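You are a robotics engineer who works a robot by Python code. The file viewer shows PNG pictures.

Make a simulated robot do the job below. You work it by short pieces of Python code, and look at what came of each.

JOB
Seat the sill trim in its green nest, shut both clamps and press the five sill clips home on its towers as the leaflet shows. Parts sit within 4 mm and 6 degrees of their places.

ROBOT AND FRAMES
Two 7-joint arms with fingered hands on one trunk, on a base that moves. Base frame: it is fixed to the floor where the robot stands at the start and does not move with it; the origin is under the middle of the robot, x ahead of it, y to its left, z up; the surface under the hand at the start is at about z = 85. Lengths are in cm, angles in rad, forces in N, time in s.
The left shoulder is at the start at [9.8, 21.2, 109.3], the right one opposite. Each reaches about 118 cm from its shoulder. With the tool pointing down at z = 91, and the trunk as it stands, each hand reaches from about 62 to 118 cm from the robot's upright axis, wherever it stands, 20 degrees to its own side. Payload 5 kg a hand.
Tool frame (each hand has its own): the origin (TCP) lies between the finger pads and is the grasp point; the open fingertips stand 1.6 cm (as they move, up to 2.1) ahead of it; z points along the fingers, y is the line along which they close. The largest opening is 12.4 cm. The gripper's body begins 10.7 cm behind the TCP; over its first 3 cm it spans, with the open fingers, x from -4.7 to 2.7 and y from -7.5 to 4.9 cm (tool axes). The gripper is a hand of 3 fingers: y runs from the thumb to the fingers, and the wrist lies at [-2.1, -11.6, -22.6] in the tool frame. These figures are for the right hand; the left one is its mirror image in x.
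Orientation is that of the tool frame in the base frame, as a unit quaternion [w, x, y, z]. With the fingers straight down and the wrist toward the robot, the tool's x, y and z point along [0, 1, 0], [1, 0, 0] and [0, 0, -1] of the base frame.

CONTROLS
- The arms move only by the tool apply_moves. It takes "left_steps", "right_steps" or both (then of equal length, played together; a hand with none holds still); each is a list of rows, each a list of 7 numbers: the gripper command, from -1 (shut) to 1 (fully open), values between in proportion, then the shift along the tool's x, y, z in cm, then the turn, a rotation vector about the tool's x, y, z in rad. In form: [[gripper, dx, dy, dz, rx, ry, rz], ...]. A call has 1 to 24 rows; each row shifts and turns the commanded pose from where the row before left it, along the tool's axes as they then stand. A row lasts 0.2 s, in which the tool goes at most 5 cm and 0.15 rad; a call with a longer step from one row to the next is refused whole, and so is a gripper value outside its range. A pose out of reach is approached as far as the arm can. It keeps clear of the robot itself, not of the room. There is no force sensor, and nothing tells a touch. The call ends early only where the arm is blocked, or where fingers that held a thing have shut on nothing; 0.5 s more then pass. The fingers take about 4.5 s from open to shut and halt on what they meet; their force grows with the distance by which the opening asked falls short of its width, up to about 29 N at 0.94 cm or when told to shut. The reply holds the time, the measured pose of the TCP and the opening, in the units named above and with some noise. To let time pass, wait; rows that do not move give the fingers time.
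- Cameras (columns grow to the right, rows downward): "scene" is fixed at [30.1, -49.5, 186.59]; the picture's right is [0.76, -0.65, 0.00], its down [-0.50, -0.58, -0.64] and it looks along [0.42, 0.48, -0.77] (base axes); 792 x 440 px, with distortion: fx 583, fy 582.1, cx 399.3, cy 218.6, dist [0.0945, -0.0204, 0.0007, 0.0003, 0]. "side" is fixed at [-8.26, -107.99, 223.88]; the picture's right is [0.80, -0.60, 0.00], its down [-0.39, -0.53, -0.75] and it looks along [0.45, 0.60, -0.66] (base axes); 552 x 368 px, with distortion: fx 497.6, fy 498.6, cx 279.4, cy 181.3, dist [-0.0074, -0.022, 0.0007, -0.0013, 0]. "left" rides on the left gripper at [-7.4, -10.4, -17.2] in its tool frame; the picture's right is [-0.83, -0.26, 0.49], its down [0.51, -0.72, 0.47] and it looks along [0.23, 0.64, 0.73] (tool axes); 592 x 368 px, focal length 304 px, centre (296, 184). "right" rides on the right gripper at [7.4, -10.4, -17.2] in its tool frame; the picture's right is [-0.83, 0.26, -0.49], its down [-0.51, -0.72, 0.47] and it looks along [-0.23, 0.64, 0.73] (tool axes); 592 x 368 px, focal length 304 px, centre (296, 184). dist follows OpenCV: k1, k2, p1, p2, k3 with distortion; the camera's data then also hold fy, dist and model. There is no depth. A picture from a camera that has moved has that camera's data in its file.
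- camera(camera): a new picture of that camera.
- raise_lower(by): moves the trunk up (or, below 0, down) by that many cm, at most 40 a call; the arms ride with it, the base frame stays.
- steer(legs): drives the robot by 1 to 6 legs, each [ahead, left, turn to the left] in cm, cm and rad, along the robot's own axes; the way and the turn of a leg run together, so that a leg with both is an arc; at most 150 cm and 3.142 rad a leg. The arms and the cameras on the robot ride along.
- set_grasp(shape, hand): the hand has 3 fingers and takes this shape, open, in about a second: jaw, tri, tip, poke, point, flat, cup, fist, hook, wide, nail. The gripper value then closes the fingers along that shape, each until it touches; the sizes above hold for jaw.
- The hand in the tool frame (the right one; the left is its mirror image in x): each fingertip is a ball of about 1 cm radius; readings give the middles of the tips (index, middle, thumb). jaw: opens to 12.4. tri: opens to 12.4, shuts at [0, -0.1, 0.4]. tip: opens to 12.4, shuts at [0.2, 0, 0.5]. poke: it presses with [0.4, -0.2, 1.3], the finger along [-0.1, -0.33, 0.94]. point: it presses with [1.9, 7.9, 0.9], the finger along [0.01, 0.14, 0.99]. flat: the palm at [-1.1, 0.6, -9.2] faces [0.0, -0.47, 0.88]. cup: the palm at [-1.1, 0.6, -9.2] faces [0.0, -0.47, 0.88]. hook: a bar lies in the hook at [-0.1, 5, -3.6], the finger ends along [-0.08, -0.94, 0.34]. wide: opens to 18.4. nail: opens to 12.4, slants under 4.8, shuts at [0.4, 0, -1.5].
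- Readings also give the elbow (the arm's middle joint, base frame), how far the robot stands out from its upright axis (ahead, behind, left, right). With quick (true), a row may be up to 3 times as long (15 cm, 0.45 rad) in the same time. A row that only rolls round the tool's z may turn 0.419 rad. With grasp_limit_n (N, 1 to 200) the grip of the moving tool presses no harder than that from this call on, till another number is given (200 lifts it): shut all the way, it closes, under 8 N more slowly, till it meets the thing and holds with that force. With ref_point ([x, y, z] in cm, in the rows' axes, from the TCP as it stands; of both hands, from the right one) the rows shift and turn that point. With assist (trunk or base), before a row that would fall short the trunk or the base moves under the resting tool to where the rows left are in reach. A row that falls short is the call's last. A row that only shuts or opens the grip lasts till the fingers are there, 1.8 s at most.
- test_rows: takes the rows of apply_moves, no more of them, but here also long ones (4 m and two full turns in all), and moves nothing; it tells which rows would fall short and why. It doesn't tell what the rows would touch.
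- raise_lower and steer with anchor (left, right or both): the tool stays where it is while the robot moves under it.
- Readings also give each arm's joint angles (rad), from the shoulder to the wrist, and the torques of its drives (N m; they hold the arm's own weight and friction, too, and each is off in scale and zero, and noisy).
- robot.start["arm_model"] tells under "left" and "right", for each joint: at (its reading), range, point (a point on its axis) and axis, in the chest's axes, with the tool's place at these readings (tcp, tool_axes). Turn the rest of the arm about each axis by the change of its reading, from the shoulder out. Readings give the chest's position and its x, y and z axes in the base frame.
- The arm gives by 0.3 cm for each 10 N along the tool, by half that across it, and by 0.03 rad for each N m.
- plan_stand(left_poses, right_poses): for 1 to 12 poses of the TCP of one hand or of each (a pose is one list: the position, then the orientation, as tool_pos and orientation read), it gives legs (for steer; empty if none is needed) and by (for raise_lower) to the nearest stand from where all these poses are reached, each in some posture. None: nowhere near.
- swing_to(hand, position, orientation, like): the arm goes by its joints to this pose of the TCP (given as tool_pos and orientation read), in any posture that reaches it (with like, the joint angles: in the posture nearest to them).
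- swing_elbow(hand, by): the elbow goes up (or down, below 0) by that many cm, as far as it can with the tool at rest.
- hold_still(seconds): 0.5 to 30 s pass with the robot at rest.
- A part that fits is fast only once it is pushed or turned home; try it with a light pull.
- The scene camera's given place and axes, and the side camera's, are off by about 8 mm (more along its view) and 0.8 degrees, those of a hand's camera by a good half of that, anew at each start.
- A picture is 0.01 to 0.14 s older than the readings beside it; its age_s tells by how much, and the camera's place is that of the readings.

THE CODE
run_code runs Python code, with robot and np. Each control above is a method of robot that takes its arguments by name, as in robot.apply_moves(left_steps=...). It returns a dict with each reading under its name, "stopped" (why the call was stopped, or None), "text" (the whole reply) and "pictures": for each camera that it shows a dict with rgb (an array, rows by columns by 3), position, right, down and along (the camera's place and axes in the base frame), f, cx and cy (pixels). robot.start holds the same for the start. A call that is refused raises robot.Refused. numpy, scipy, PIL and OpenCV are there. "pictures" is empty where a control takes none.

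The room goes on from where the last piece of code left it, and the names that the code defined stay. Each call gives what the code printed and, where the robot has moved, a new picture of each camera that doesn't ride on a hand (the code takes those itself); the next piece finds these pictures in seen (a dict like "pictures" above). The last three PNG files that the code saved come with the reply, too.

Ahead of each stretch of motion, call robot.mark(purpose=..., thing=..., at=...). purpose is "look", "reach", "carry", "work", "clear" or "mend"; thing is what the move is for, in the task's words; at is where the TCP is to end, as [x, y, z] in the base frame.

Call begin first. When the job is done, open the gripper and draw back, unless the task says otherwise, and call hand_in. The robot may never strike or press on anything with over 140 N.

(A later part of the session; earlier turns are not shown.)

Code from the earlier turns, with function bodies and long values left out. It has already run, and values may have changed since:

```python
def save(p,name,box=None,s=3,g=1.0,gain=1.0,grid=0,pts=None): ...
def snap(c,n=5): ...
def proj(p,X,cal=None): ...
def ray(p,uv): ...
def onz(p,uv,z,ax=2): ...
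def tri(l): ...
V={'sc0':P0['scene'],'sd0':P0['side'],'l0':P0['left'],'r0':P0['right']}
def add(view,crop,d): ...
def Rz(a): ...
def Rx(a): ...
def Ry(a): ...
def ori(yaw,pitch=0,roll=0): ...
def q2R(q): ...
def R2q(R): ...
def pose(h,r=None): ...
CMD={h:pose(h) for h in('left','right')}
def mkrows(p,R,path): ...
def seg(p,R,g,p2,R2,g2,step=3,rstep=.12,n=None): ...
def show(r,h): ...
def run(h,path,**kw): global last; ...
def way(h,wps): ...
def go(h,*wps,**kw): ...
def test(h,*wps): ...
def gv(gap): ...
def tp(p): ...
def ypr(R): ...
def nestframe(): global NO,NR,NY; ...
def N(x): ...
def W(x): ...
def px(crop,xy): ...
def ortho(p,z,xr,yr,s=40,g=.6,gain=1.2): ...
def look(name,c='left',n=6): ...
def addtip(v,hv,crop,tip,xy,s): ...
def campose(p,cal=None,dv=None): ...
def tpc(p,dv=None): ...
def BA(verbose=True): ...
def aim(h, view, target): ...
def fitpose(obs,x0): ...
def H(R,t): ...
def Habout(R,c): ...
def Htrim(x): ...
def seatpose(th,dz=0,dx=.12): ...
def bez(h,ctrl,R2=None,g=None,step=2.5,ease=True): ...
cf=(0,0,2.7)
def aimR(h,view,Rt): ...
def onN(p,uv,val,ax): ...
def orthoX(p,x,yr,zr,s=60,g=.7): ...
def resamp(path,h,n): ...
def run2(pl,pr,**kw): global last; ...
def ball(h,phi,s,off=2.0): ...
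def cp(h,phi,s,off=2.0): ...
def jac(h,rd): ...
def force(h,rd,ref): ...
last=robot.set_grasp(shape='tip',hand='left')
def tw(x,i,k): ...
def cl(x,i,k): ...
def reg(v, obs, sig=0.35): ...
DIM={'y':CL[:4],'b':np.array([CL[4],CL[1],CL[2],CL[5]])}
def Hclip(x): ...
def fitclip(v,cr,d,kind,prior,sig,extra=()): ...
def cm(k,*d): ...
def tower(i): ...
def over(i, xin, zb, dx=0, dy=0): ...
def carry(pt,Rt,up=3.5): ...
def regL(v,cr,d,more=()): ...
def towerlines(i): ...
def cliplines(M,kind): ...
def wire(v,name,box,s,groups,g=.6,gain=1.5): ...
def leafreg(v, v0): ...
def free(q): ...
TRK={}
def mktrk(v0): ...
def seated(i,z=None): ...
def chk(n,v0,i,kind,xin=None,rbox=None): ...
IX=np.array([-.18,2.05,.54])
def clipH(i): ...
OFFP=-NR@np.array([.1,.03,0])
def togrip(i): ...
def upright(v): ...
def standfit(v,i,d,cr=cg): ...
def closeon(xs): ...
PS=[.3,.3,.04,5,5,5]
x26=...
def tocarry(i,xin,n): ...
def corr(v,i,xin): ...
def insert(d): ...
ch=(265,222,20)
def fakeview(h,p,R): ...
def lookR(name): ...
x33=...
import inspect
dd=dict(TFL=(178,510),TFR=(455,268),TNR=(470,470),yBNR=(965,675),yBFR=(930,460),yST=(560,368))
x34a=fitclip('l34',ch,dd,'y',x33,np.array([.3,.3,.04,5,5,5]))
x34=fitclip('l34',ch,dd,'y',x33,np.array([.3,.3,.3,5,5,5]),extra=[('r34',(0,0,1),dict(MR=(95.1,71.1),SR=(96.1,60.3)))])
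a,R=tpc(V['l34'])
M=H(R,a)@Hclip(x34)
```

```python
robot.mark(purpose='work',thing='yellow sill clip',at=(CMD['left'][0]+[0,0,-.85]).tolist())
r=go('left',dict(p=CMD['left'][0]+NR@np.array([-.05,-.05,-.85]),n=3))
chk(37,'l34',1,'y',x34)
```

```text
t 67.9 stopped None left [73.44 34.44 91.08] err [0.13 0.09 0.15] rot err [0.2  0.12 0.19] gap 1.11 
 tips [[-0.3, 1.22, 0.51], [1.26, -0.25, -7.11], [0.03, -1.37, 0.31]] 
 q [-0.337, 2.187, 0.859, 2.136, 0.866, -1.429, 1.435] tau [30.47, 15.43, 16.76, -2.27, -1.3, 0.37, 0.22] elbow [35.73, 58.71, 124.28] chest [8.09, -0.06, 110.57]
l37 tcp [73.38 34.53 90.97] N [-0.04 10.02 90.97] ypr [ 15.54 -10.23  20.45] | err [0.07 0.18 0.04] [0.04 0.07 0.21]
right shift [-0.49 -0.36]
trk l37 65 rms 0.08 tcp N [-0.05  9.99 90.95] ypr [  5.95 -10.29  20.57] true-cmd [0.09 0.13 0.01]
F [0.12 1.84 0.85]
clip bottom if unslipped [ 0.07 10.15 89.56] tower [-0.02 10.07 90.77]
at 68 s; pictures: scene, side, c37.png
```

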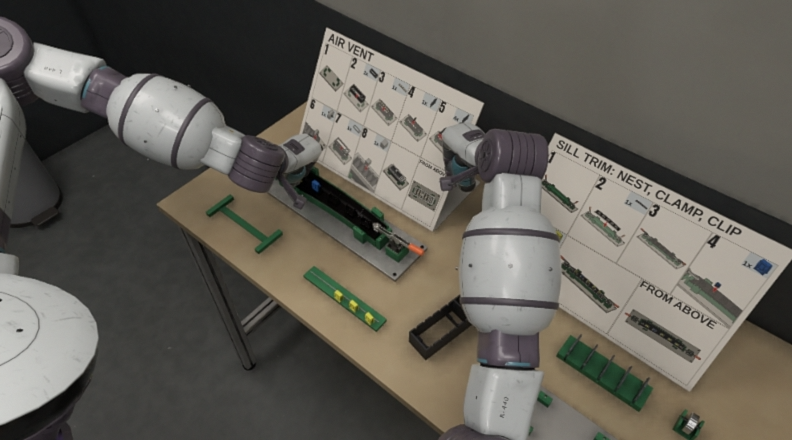

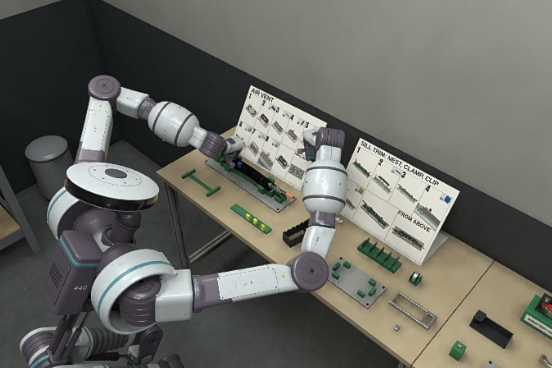

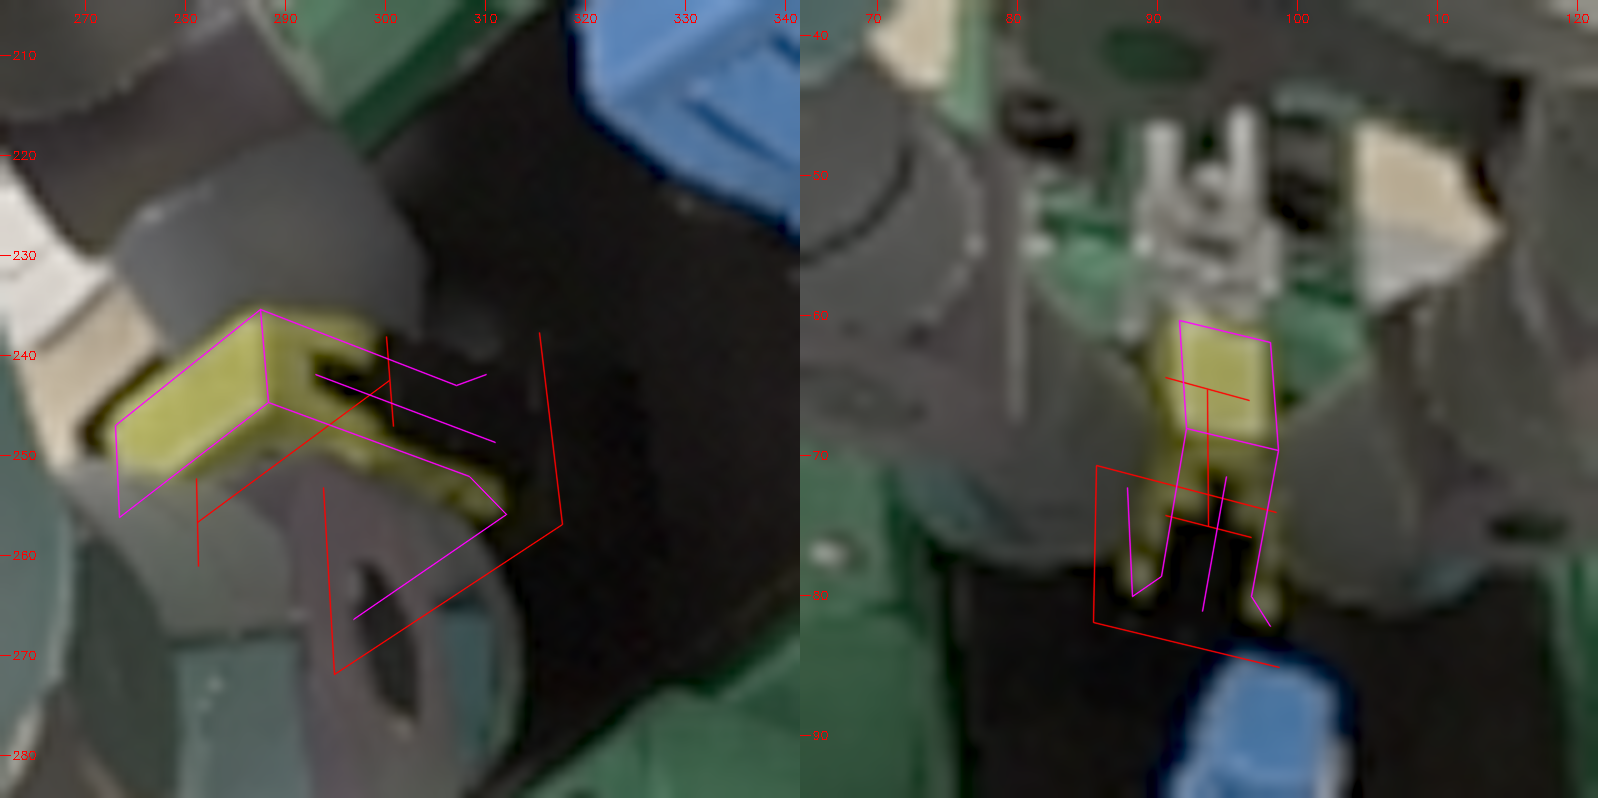

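```python
print(IX, ypr(CMD['left'][1]))
for k in V:
    if k[0]=='l' and k[1:].isdigit() and 18<=int(k[1:])<=27:
        a,R=tpc(V[k]);print(k,N(a),ypr(R))
```

```text
[-0.18  2.05  0.54] [ 15.5  -10.3   20.24]
l18 [-0.01  5.18 91.89] [17.01 -6.04  0.32]
l19 [ 0.01  5.56 91.08] [17.46 -6.25  0.18]
l20 [ 0.01  5.29 93.1 ] [17.12 -6.    0.23]
l21 [-1.82  5.09 92.93] [17.24 -6.53  0.14]
l22 [-1.74  5.11 92.85] [17.27 -7.22  0.02]
l23 [ 0.32  5.33 91.31] [17.16 -6.17  0.24]
l24 [ 0.25  5.32 91.46] [17.16 -6.03  0.29]
l25 [-15.97  -7.91  87.43] [ 7.94 -6.62 -0.87]
l26 [-16.07  -7.78  87.4 ] [ 8.15 -6.52 -0.92]
l27 [-0.08 10.18 93.1 ] [18.34 -6.64 -0.63]
at 68 s; pictures: none, as the robot has not moved
```

```python
RP=ori(17.1,-6,0)
def idxpos(i,zb): c=tower(i);return W([c[0]+.03,c[1],zb])-RP@IX+OFFP
def toindex(i):
    p,R=CMD['left'];g=gv(2.2);pt=idxpos(i,92.6)
    robot.mark(purpose='work',thing='yellow sill clip',at=idxpos(i,91.5).tolist())
    c=tower(i);p1=np.r_[p[:2],93.45]
    return go('left',dict(g=g,n=1),dict(p=p1,R=RP,n=3),dict(p=np.r_[pt[:2],93.4],n=2),dict(p=pt,n=1),grasp_limit_n=12)
print(N(idxpos(2,92.5)))
r=toindex(1)
ref=last
look('l38');lookR('r38')
print(TRK.keys())
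```

```text
[-1.86  5.06 92.82]
t 70.6 stopped None left [71.4  34.04 93.07] err [ 0.13 -0.05  0.15] rot err [ 0.21 -0.28  0.02] gap 2.3 
 tips [[-0.19, 1.97, 0.53], [1.23, -0.39, -5.69], [-0.03, -2.13, 0.47]] 
 q [-0.281, 1.965, 0.916, 2.18, 0.995, -1.208, 1.412] tau [23.38, 18.78, 16.81, -2.27, -0.88, 0.26, 0.07] elbow [27.84, 64.23, 120.5] chest [8.09, -0.11, 110.57]
l38 tcp [71.25 34.13 93.07] N [-2.21  9.99 93.07] ypr [17.16 -6.43  0.16] | err [-0.03  0.04  0.15] [ 0.06 -0.43  0.16]
right shift [-0.47 -0.95]
dict_keys(['l17', 'l27', 'l34'])
at 71 s; pictures: scene, side
```

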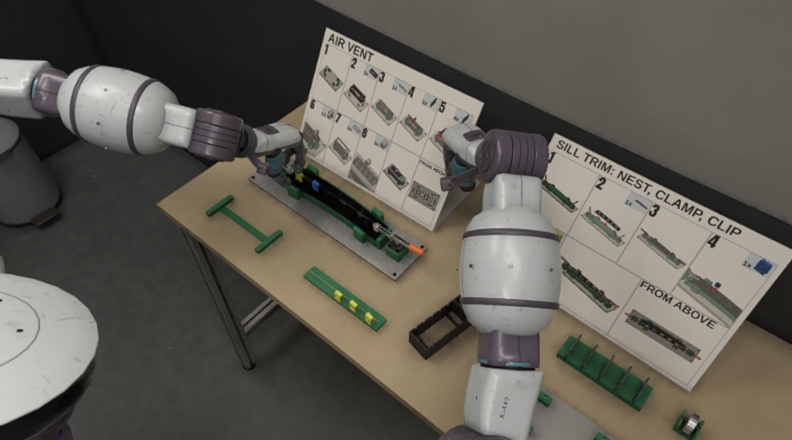

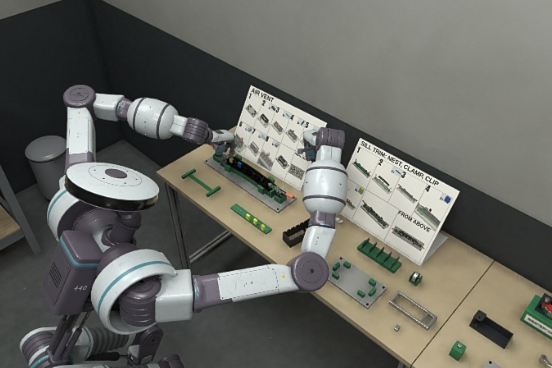

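```python
chk(38,'l27' if 'l27' in TRK else 'l34',1,'y')
```

```text
l38 tcp [71.25 34.13 93.07] N [-2.21  9.99 93.07] ypr [17.16 -6.43  0.16] | err [-0.03  0.04  0.15] [ 0.06 -0.43  0.16]
right shift [-0.47 -0.94]
trk l38 74 rms 0.09 tcp N [-2.2   9.96 92.95] ypr [ 7.48 -6.41  0.21] true-cmd [-0.01  0.02  0.02]
F [0. 0. 0.]
index [-0.18 10.04 92.64]
at 71 s; pictures: c38.png
```

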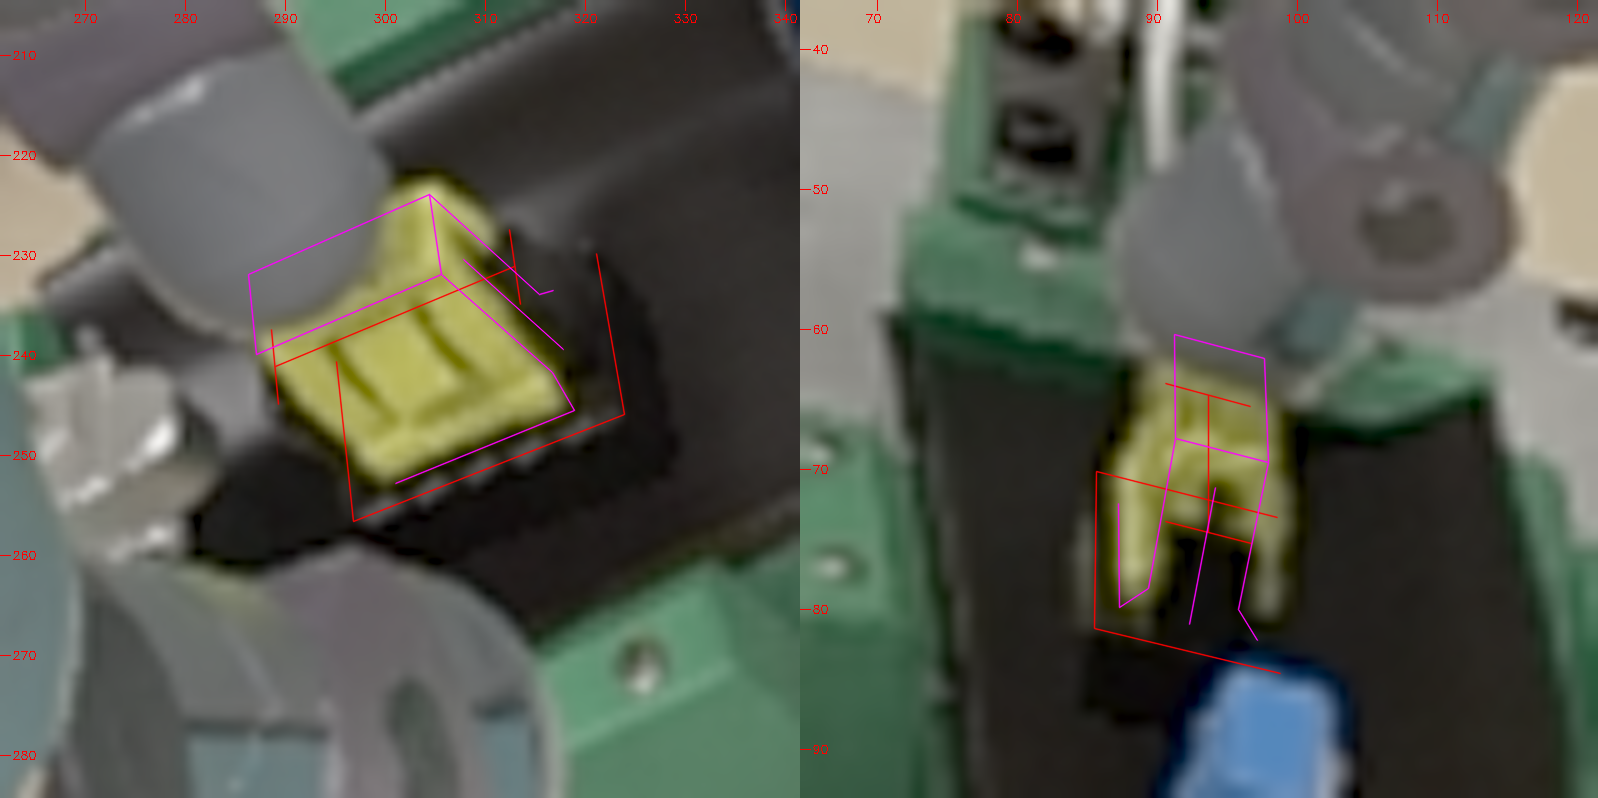

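```python
p=CMD['left'][0]
r=go('left',dict(p=p+NR@np.array([.1,0,-.15]),n=1),dict(p=p+NR@np.array([.05,0,-1.15]),n=3),dict(n=1))
chk(39,'l27',1,'y')
```

```text
t 71.9 stopped None left [71.55 33.99 92.96] err [ 0.23 -0.11  1.19] rot err [-0.02 -1.55  0.08] gap 2.15 
 tips [[-0.24, 2.13, 0.47], [1.23, -0.39, -5.69], [-0.03, -2.13, 0.47]] 
 q [-0.288, 1.962, 0.913, 2.185, 0.967, -1.197, 1.429] tau [12.51, 17.89, 6.94, -0.2, 1.72, 0.25, -0.15] elbow [27.63, 64.52, 120.36] chest [8.04, -0.04, 110.51]
l39 tcp [71.23 34.07 92.89] N [-2.24  9.93 92.89] ypr [17.19 -7.42 -0.37] | err [-0.09 -0.03  1.12] [ 0.09 -1.42 -0.37]
right shift [ 1.03 -0.56]
trk l39 77 rms 0.08 tcp N [-2.14  9.93 92.78] ypr [ 7.64 -7.43 -0.33] true-cmd [-0.01 -0.01  1.01]
F [-1.22  2.5  19.96]
index [ 0.04  9.98 92.59]
at 72 s; pictures: scene, side, c39.png
```

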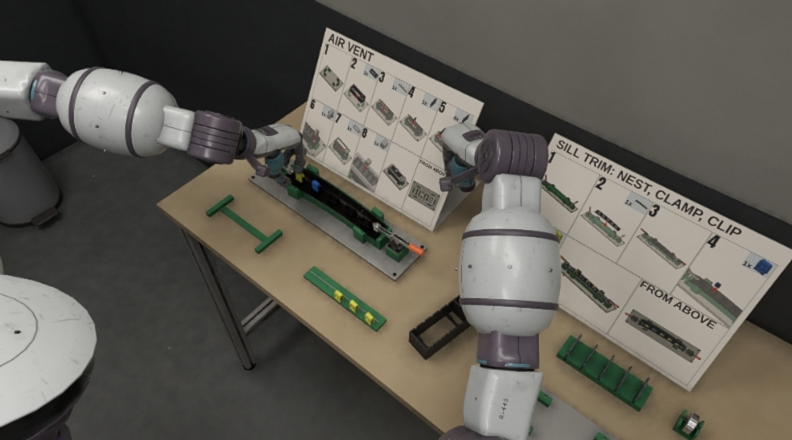

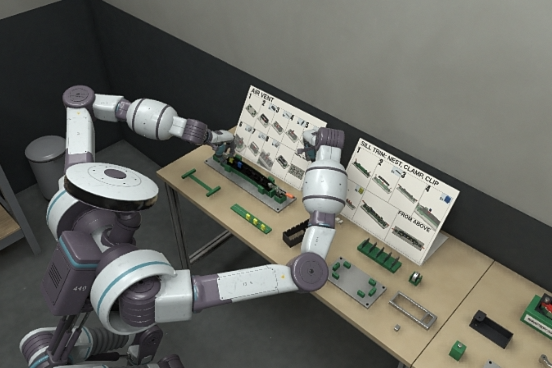

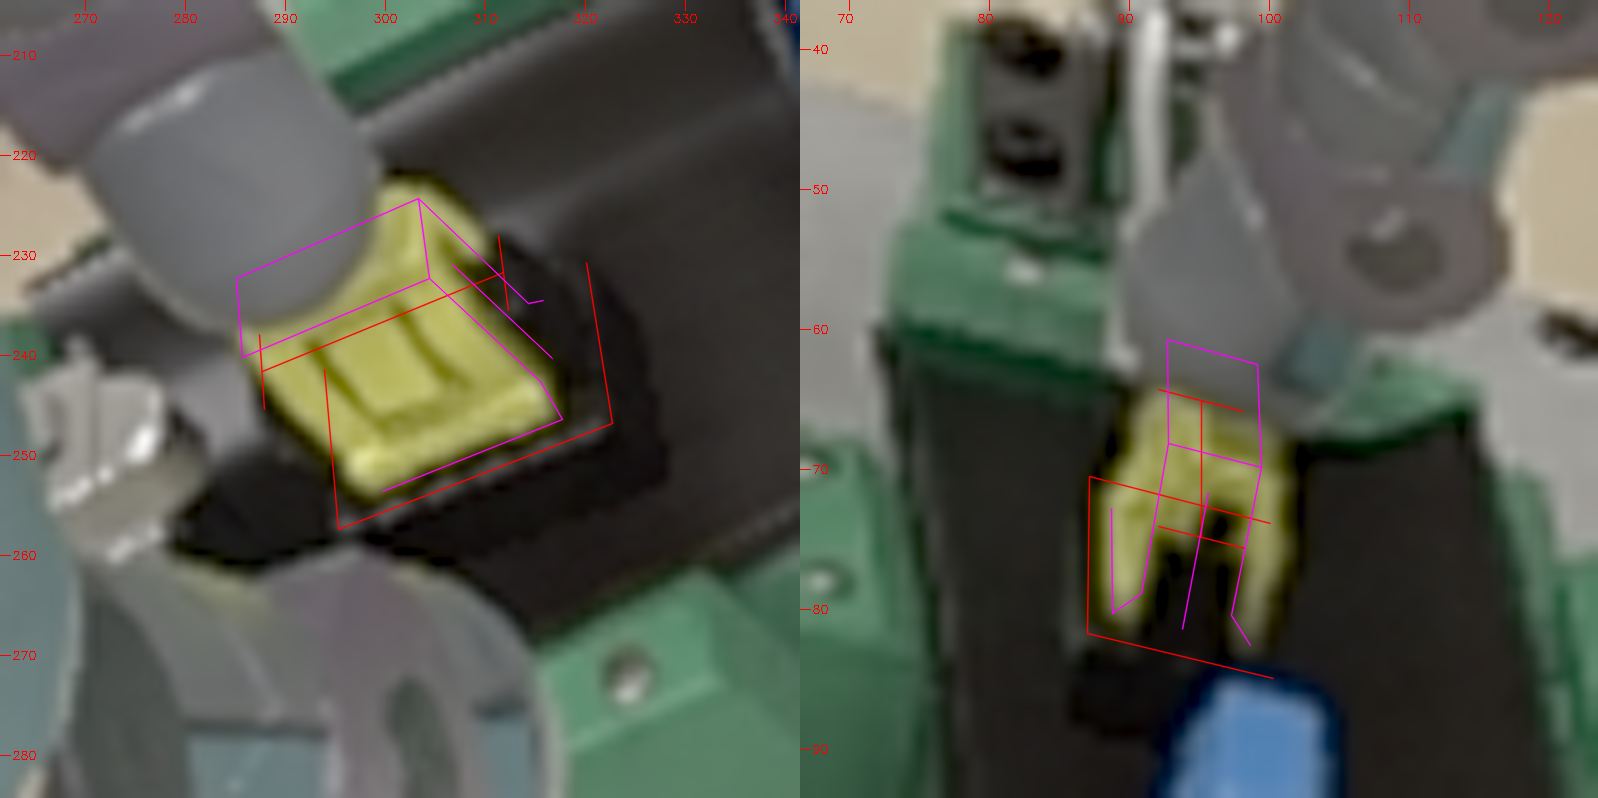

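```python
def topinch(i):
    p,R=CMD['left'];c=tower(i);pt=W([c[0]+.02,c[1]+.1,91.3])+OFFP*.5
    robot.mark(purpose='work',thing='yellow sill clip',at=pt.tolist())
    return go('left',dict(p=np.r_[p[:2],93.3],n=2),dict(p=np.r_[pt[:2],93.3],n=2),dict(p=pt,n=2),dict(g=-1),grasp_limit_n=5)
r=topinch(1);ref=last
look('l40');lookR('r40');leafreg('l40','l27')
r=go('left',dict(p=CMD['left'][0]+[0,0,.35],n=2))
chk(41,'l27',1,'y')
```

```text
t 74.9 stopped None left [73.5  34.78 91.31] err [0.15 0.13 0.01] rot err [-0.07 -0.08  0.  ] gap 0.83 
 tips [[-0.33, 1.2, 0.53], [1.22, -0.42, -6.43], [-0.04, -1.57, 0.32]] 
 q [-0.328, 1.988, 0.918, 2.122, 0.979, -1.161, 1.407] tau [27.84, 17.56, 19.02, -2.75, -1.32, 0.55, 0.08] elbow [29.01, 63.62, 120.16] chest [8.21, -0.1, 110.4]
l40 tcp [73.41 34.81 91.28] N [ 0.04 10.29 91.28] ypr [17.13 -6.05 -0.13] | err [ 0.06  0.15 -0.02] [ 0.03 -0.05 -0.13]
right shift [-0.63 -0.74]
trk l40 74 rms 0.12 tcp N [ 0.09 10.23 91.16] ypr [ 7.48 -6.19 -0.08] true-cmd [ 0.14  0.08 -0.14]
t 75.6 stopped None left [73.57 34.73 91.48] err [ 0.22  0.08 -0.17] rot err [-0.07 -0.08  0.  ] gap 0.83 
 tips [[-0.33, 1.2, 0.53], [1.1, -0.31, -6.84], [-0.04, -1.57, 0.32]] 
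 q [-0.326, 1.988, 0.918, 2.122, 0.984, -1.162, 1.403] tau [31.33, 19.0, 20.42, -3.06, -1.55, 0.65, -0.01] elbow [29.02, 63.77, 120.21] chest [8.24, -0.09, 110.4]
l41 tcp [73.53 34.8  91.45] N [ 0.15 10.27 91.45] ypr [17.13 -6.09 -0.07] | err [ 0.18  0.15 -0.2 ] [ 0.03 -0.09 -0.07]
right shift [-0.95 -0.81]
trk l41 75 rms 0.11 tcp N [ 0.11 10.25 91.29] ypr [ 7.47 -6.12 -0.08] true-cmd [ 0.16  0.09 -0.36]
F [ 1.15 -0.27 -3.78]
index [ 1.4  10.08 90.89]
at 76 s; pictures: scene, side, c41.png
```

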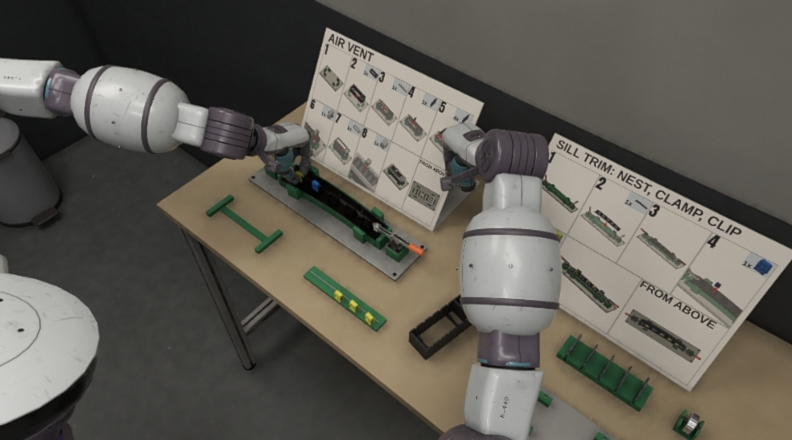

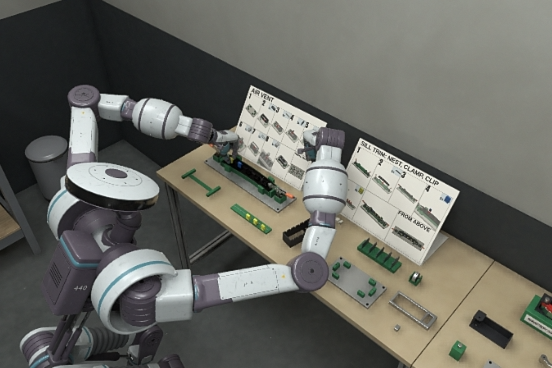

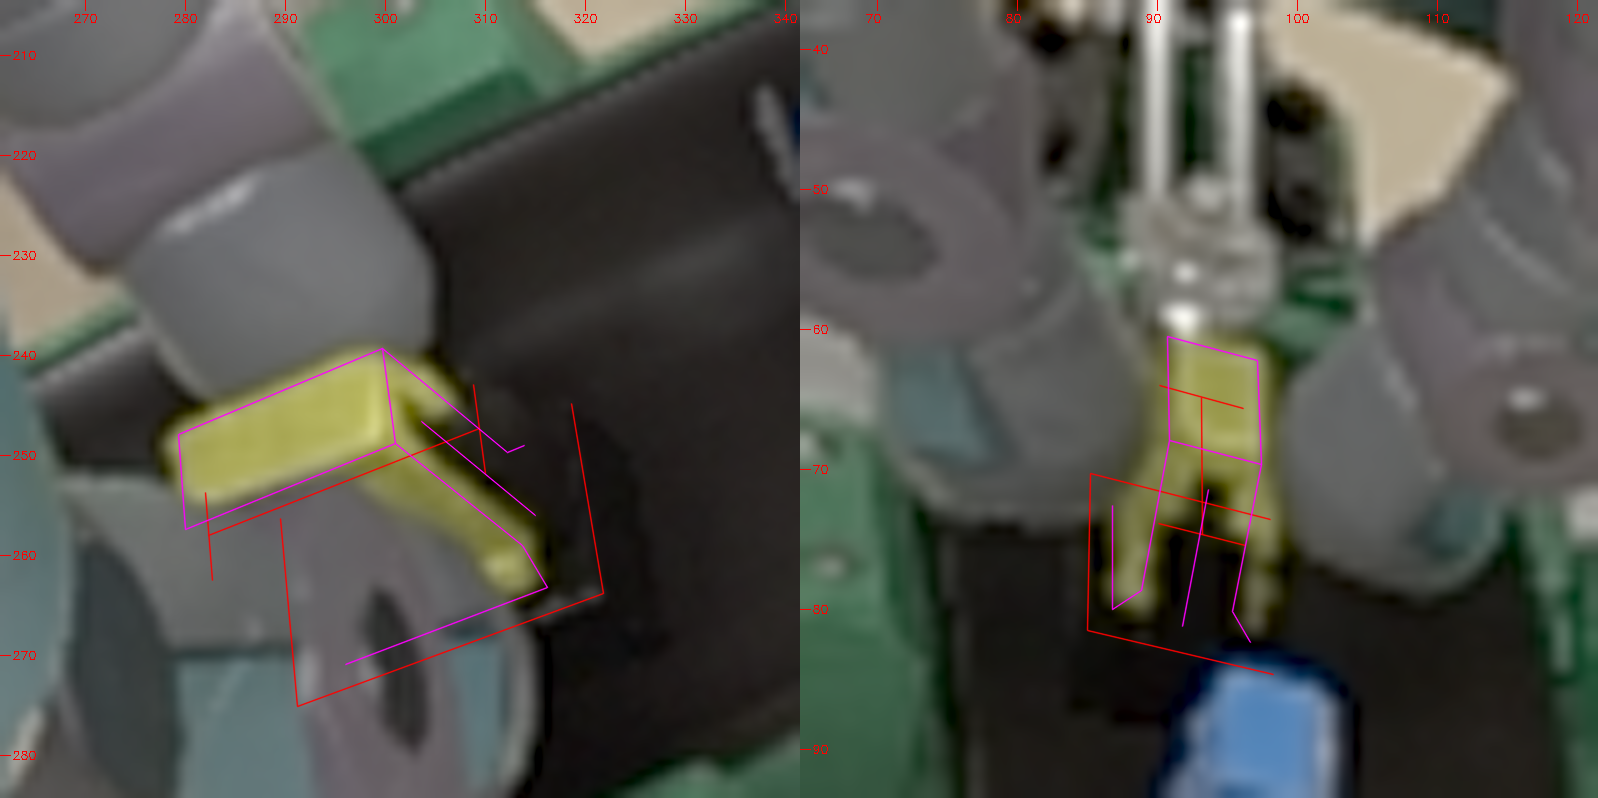

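```python
r=togrip(3)
look('l42')
wire('l42','l2.png',(250,200,350,300),12,[[],cliplines(clipH(3),'y')],g=.6,gain=1)
save(V['l42'],'l.png',box=(250,200,350,300),s=12,g=.7)
```

```text
t 77.9 stopped None left [73.47 34.7  93.66] err [ 0.12  0.05 -0.19] rot err [-0.07 -0.08  0.  ] gap 2.38 
 tips [[-0.21, 2.21, 0.49], [1.25, -0.34, -5.68], [0.06, -2.36, 0.32]] 
 q [-0.29, 1.99, 0.929, 2.117, 1.026, -1.182, 1.375] tau [27.52, 19.33, 17.9, -3.19, -1.03, 0.48, 0.09] elbow [28.56, 63.6, 120.94] chest [8.22, -0.09, 110.4]
t 81.1 stopped None left [61.82  5.84 87.55] err [0.07 0.17 0.04] rot err [0.18 0.11 0.33] gap 2.38 
 tips [[-0.21, 2.21, 0.49], [1.25, -0.34, -5.68], [0.06, -2.36, 0.32]] 
 q [-0.574, 2.512, 1.169, 2.372, 0.949, -1.543, 2.051] tau [33.98, 5.24, 15.53, -1.89, -1.1, -0.18, -0.04] elbow [48.12, 46.76, 122.68] chest [8.19, -0.1, 110.44]
l42 tcp [61.73  5.73 87.54] N [-16.29 -16.45  87.54] ypr [14.17 -6.54 -0.7 ] | err [-0.03  0.06  0.03] [ 0.36 -0.1   0.21]
at 81 s; pictures: scene, side, l2.png, l.png
```

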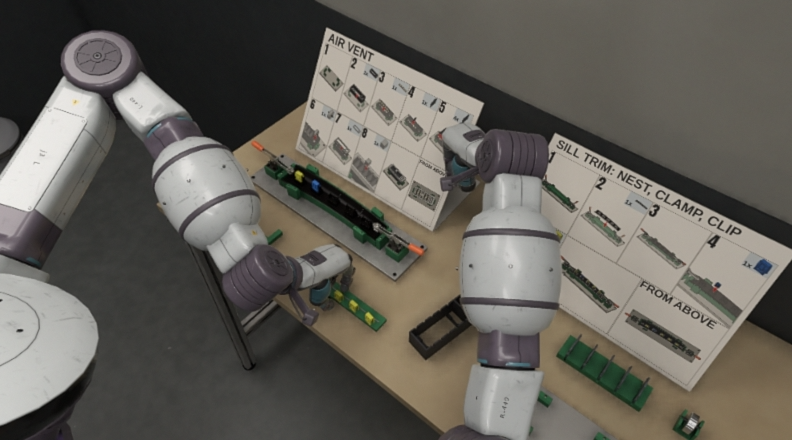

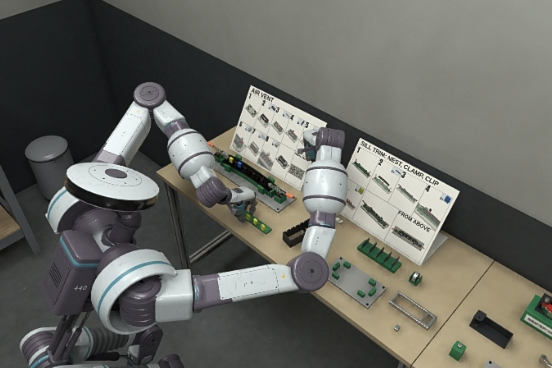

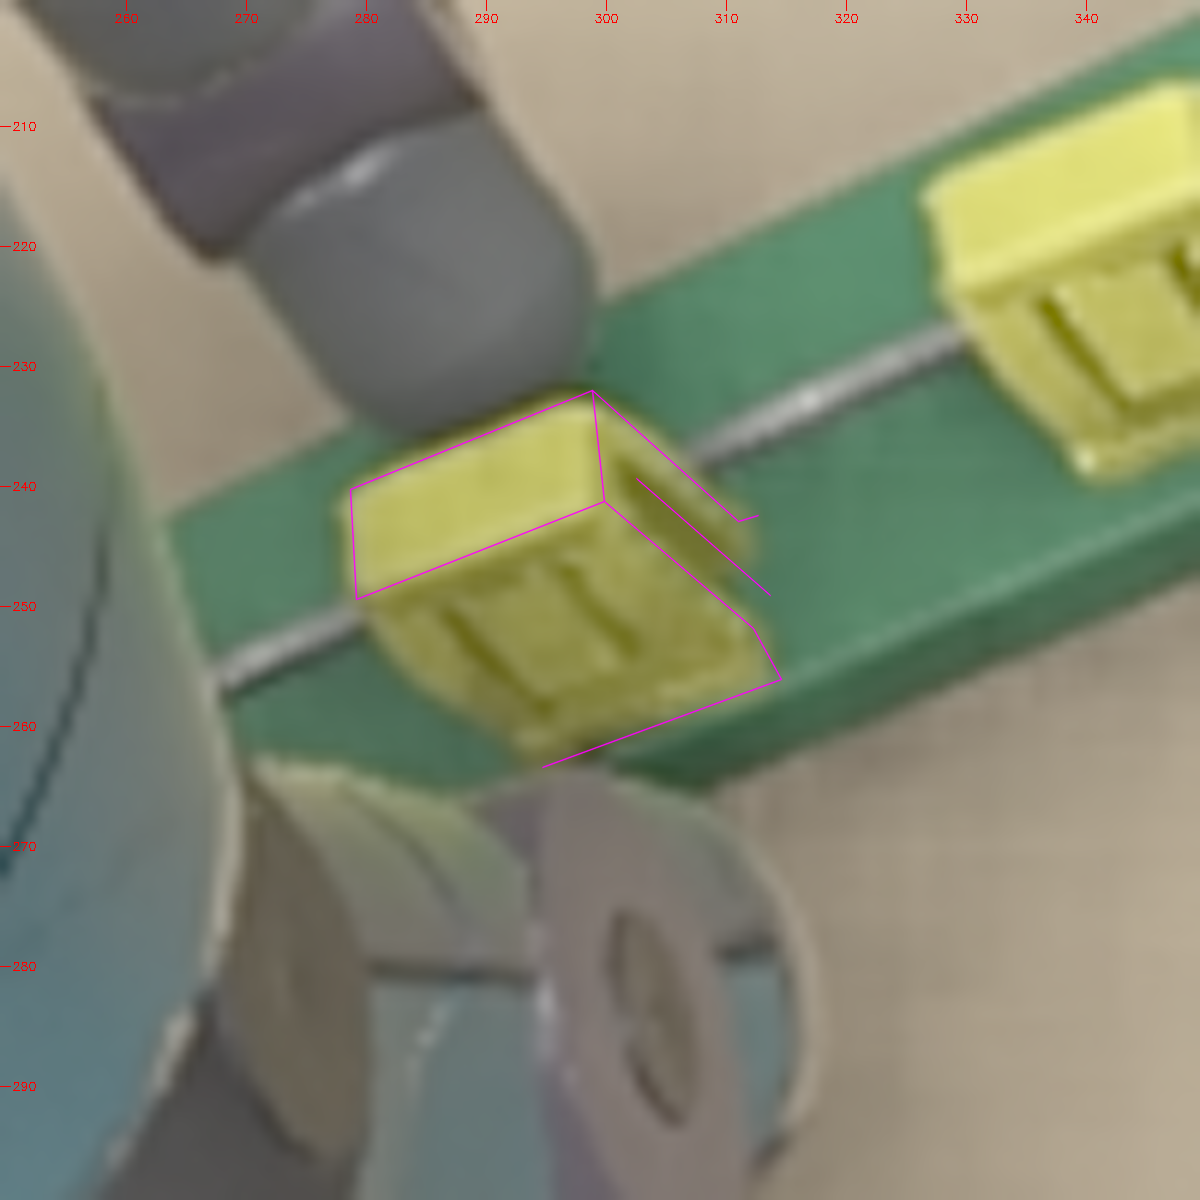

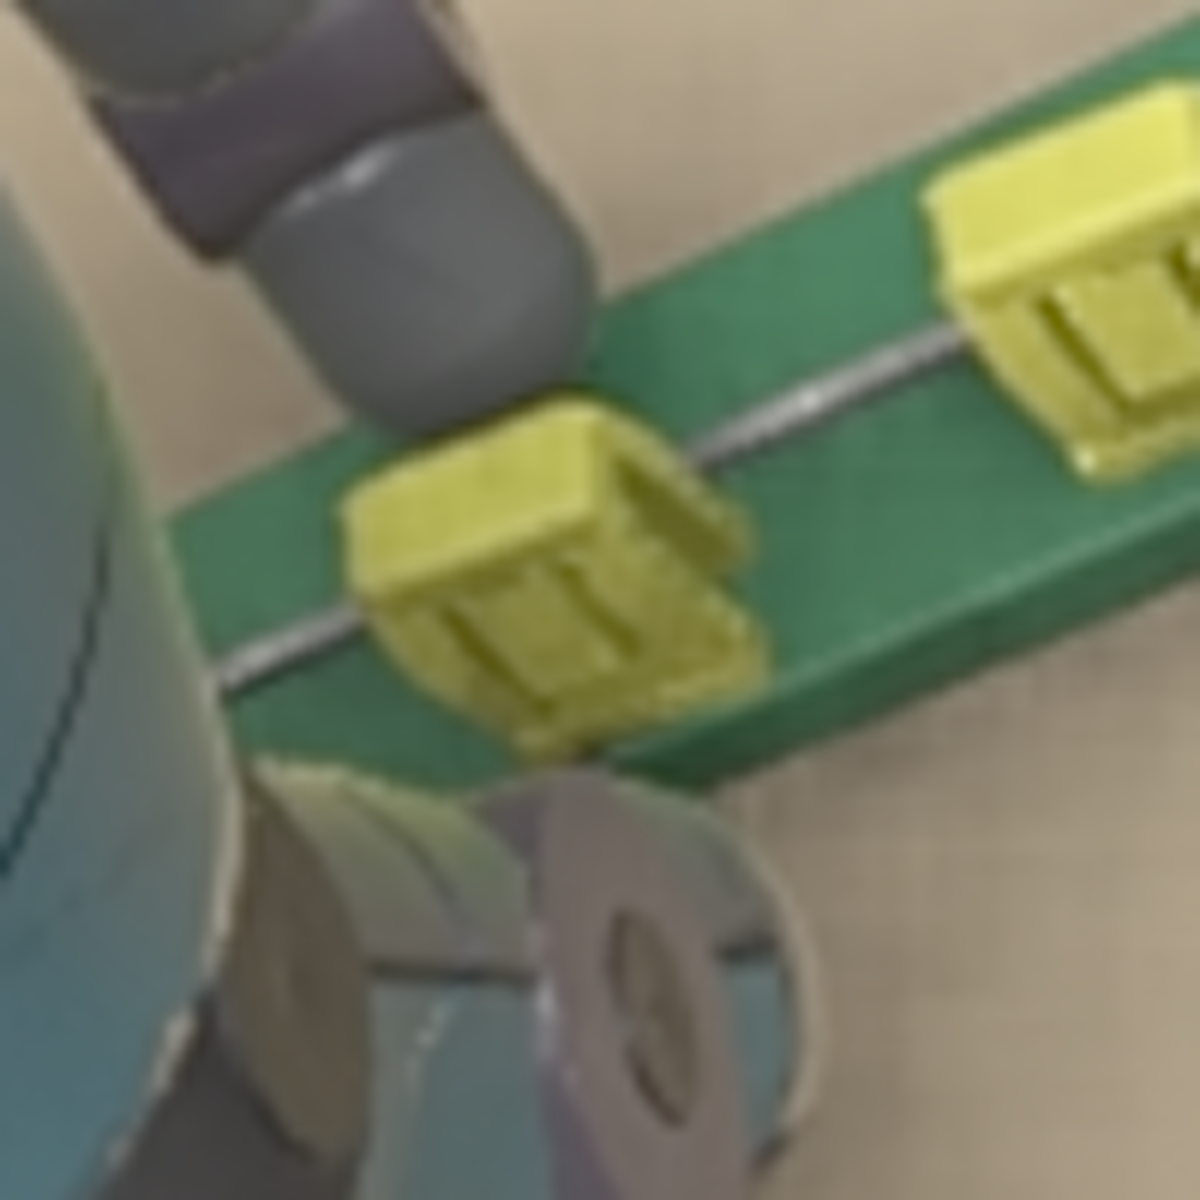

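```python
xs=standfit('l42',3,dict(TFL=(345,498),TFR=(588,395),TNR=(600,505),TNL=(355,595),yBNR=(772,685)))
r=closeon(xs)
look('l43')
a,R=tpc(V['l43'])
wire('l43','l2.png',(265,222,325,282),20,[[],cliplines(H(R,a)@Hclip(x26),'y')],g=.6,gain=1)
save(V['l43'],'l.png',box=(265,222,325,282),s=20,g=.7)
```

```text
stand [-15.87 -16.63  -4.75] was [-15.86 -16.66  -3.75] [ 0.  -0.5  0.   0.2 -0.1  0.3 -0.5  0.6  0.5 -0.5]
in hand [ 0.19 -0.19 -1.8  -9.39  6.57 -0.38]
shift [0.09 0.01 0.01]
t 82.6 stopped None left [61.83  5.85 87.57] err [0.08 0.18 0.06] rot err [0.18 0.11 0.33] gap 0.62 
 tips [[-0.24, 1.01, 0.52], [1.15, -0.53, -6.38], [0.11, -1.58, 0.26]] 
 q [-0.574, 2.512, 1.169, 2.372, 0.951, -1.543, 2.051] tau [33.22, 5.77, 15.52, -1.8, -1.11, -0.34, 0.05] elbow [48.12, 46.76, 122.68] chest [8.19, -0.1, 110.44]
l43 tcp [61.74  5.74 87.56] N [-16.28 -16.44  87.56] ypr [14.17 -6.53 -0.7 ] | err [-0.02  0.07  0.05] [ 0.36 -0.09  0.21]
at 83 s; pictures: scene, side, l2.png, l.png
```

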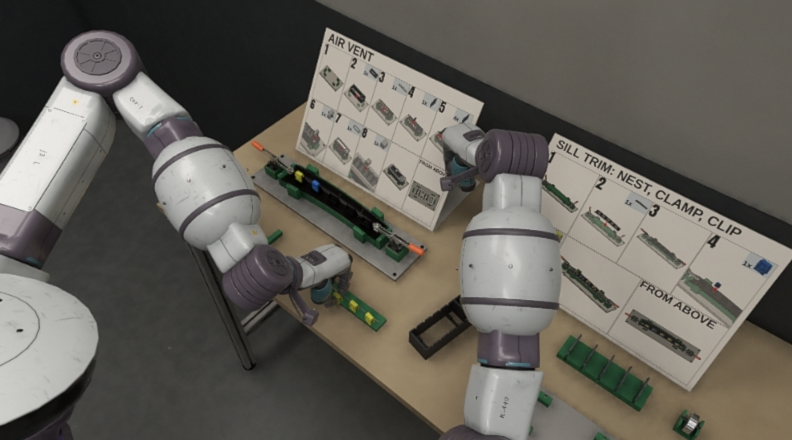

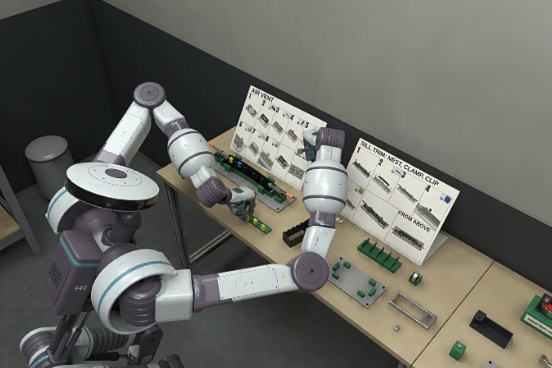

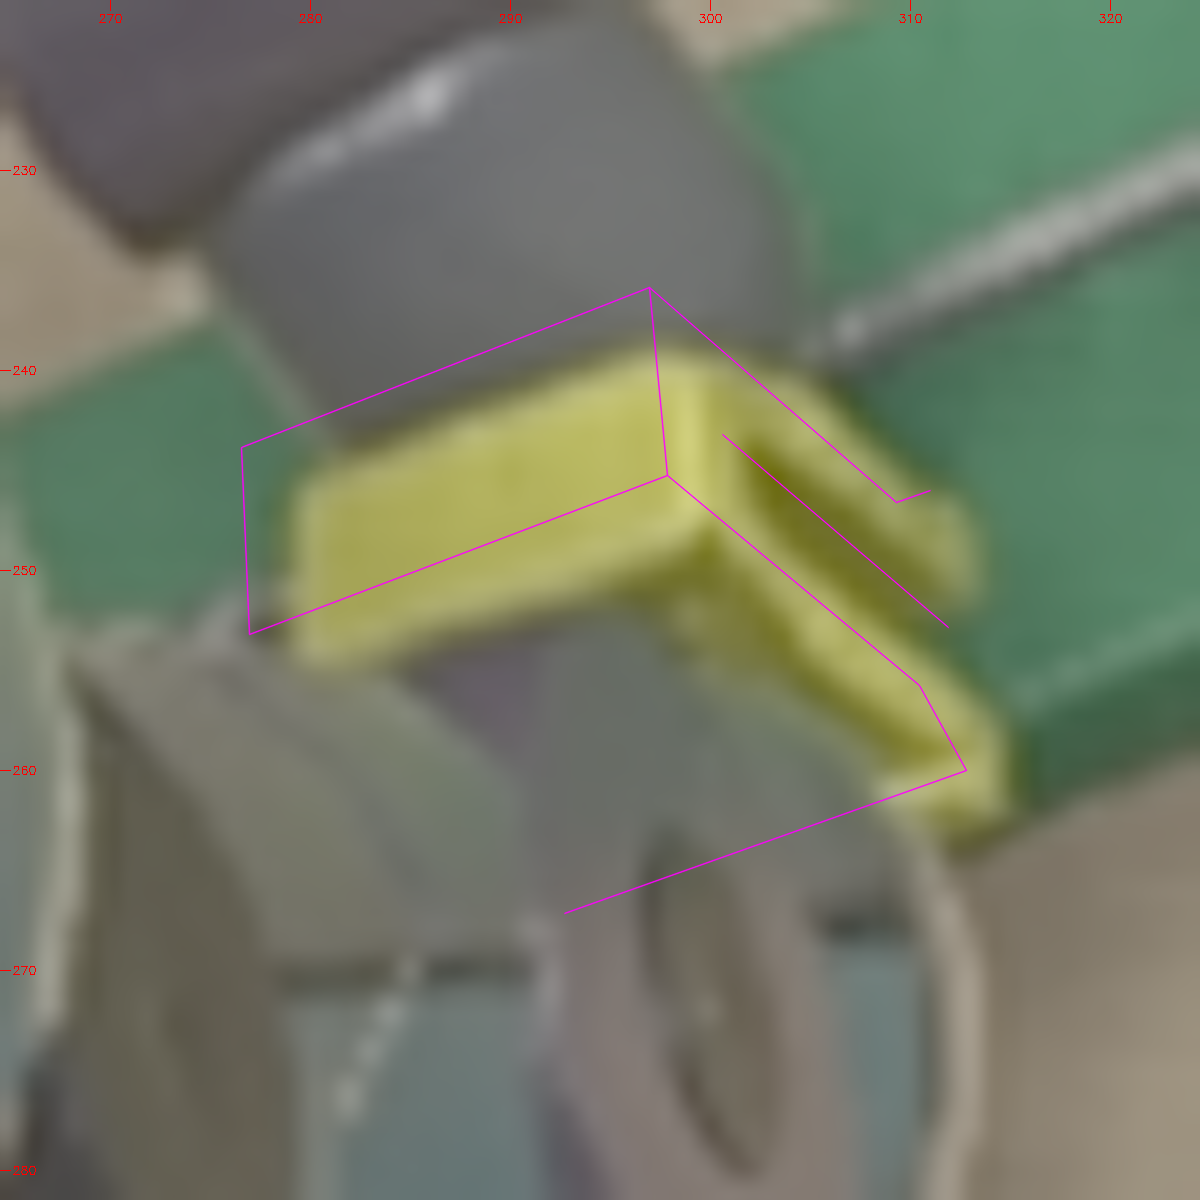

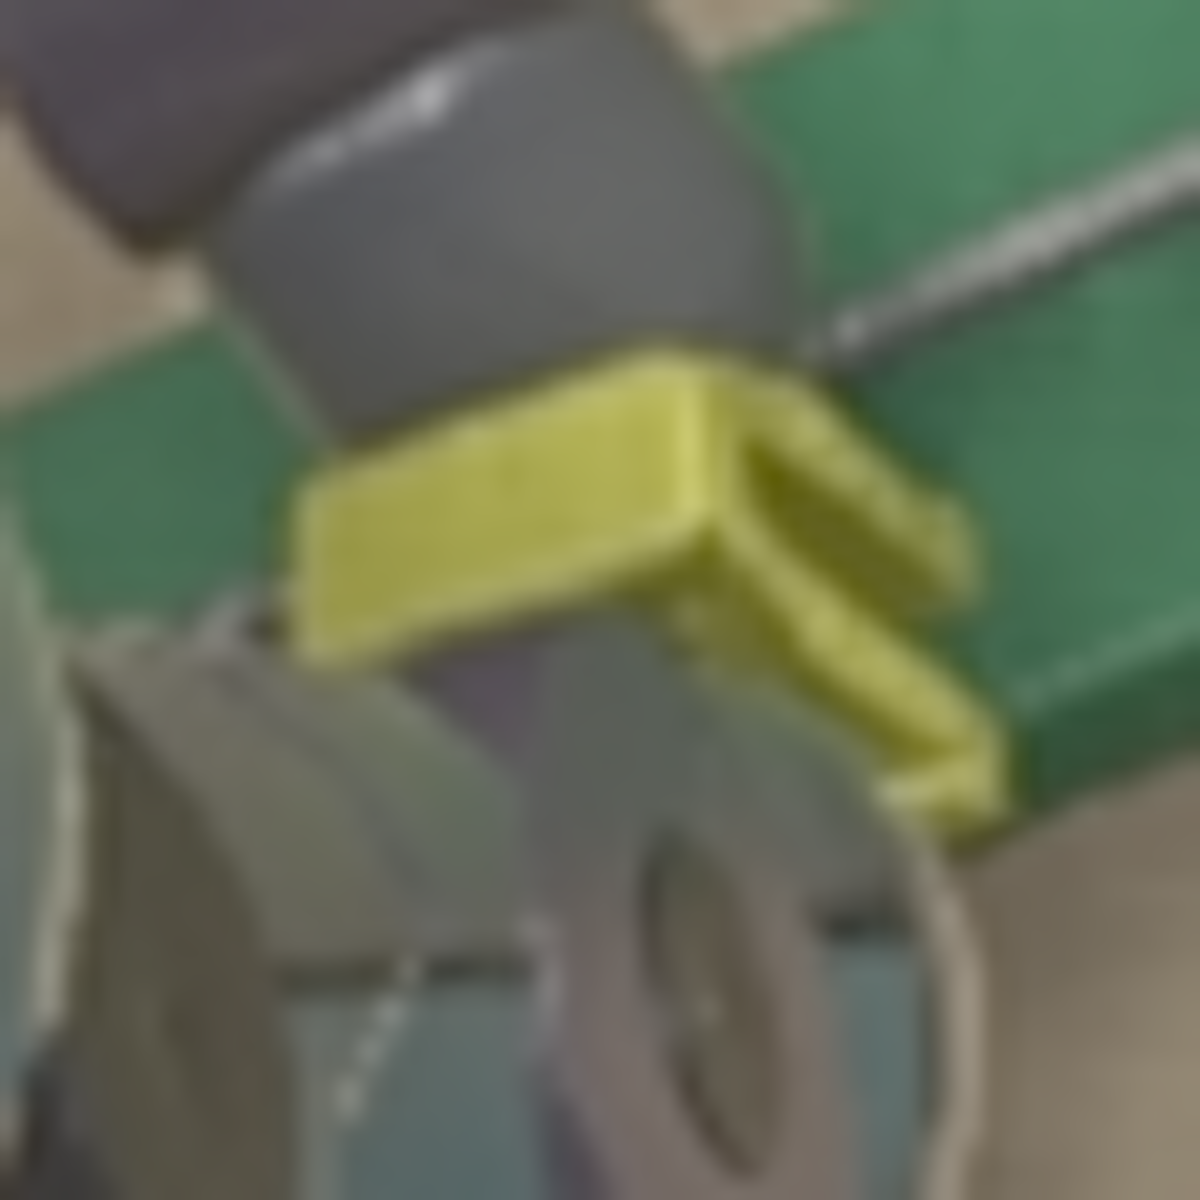

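```python
d43=dict(TFL=(295,490),TFR=(695,345),TNR=(708,525),TNL=(300,678),yBNR=(1010,820),yBFR=(975,530),yST=(752,455))
x43=fitclip('l43',ch,d43,'y',xs,np.array(PS))
tocarry(3,x43,44)
```

```text
l43 clip in hand [ -0.1   -0.11  -1.81 -10.83   2.78   0.14] sd [0.03 0.03 0.04 0.91 0.77 0.77] res [-0.7 -0.2  0.  -0.2  0.4  0.7 -0.4  0.2 -0.1 -1.7  0.6  1.6  0.1 -0.5] 
  in N: bottom [-16.16 -16.56  85.75] ypr [-6.21 -3.77  0.69]
t 85.4 stopped None left [75.39 24.94 93.23] err [ 0.02  0.07 -0.18] rot err [0.17 0.05 0.03] gap 0.6 
 tips [[-0.24, 1.01, 0.52], [1.25, -0.36, -7.09], [0.0, -1.57, 0.26]] 
 q [-0.482, 2.18, 1.143, 2.068, 1.079, -1.328, 1.539] tau [33.6, 11.19, 18.94, -2.2, -1.13, 0.36, 0.14] elbow [37.41, 58.54, 121.04] chest [8.24, -0.09, 110.37]
l44 tcp [75.39 24.92 93.22] N [ 0.36  0.21 93.22] ypr [20.34 -2.78 -0.5 ] | err [ 0.02  0.05 -0.19] [-0.01 -0.08  0.16]
right shift [-0.84 -0.72]
at 85 s; pictures: scene, side, l.png, l2.png
```

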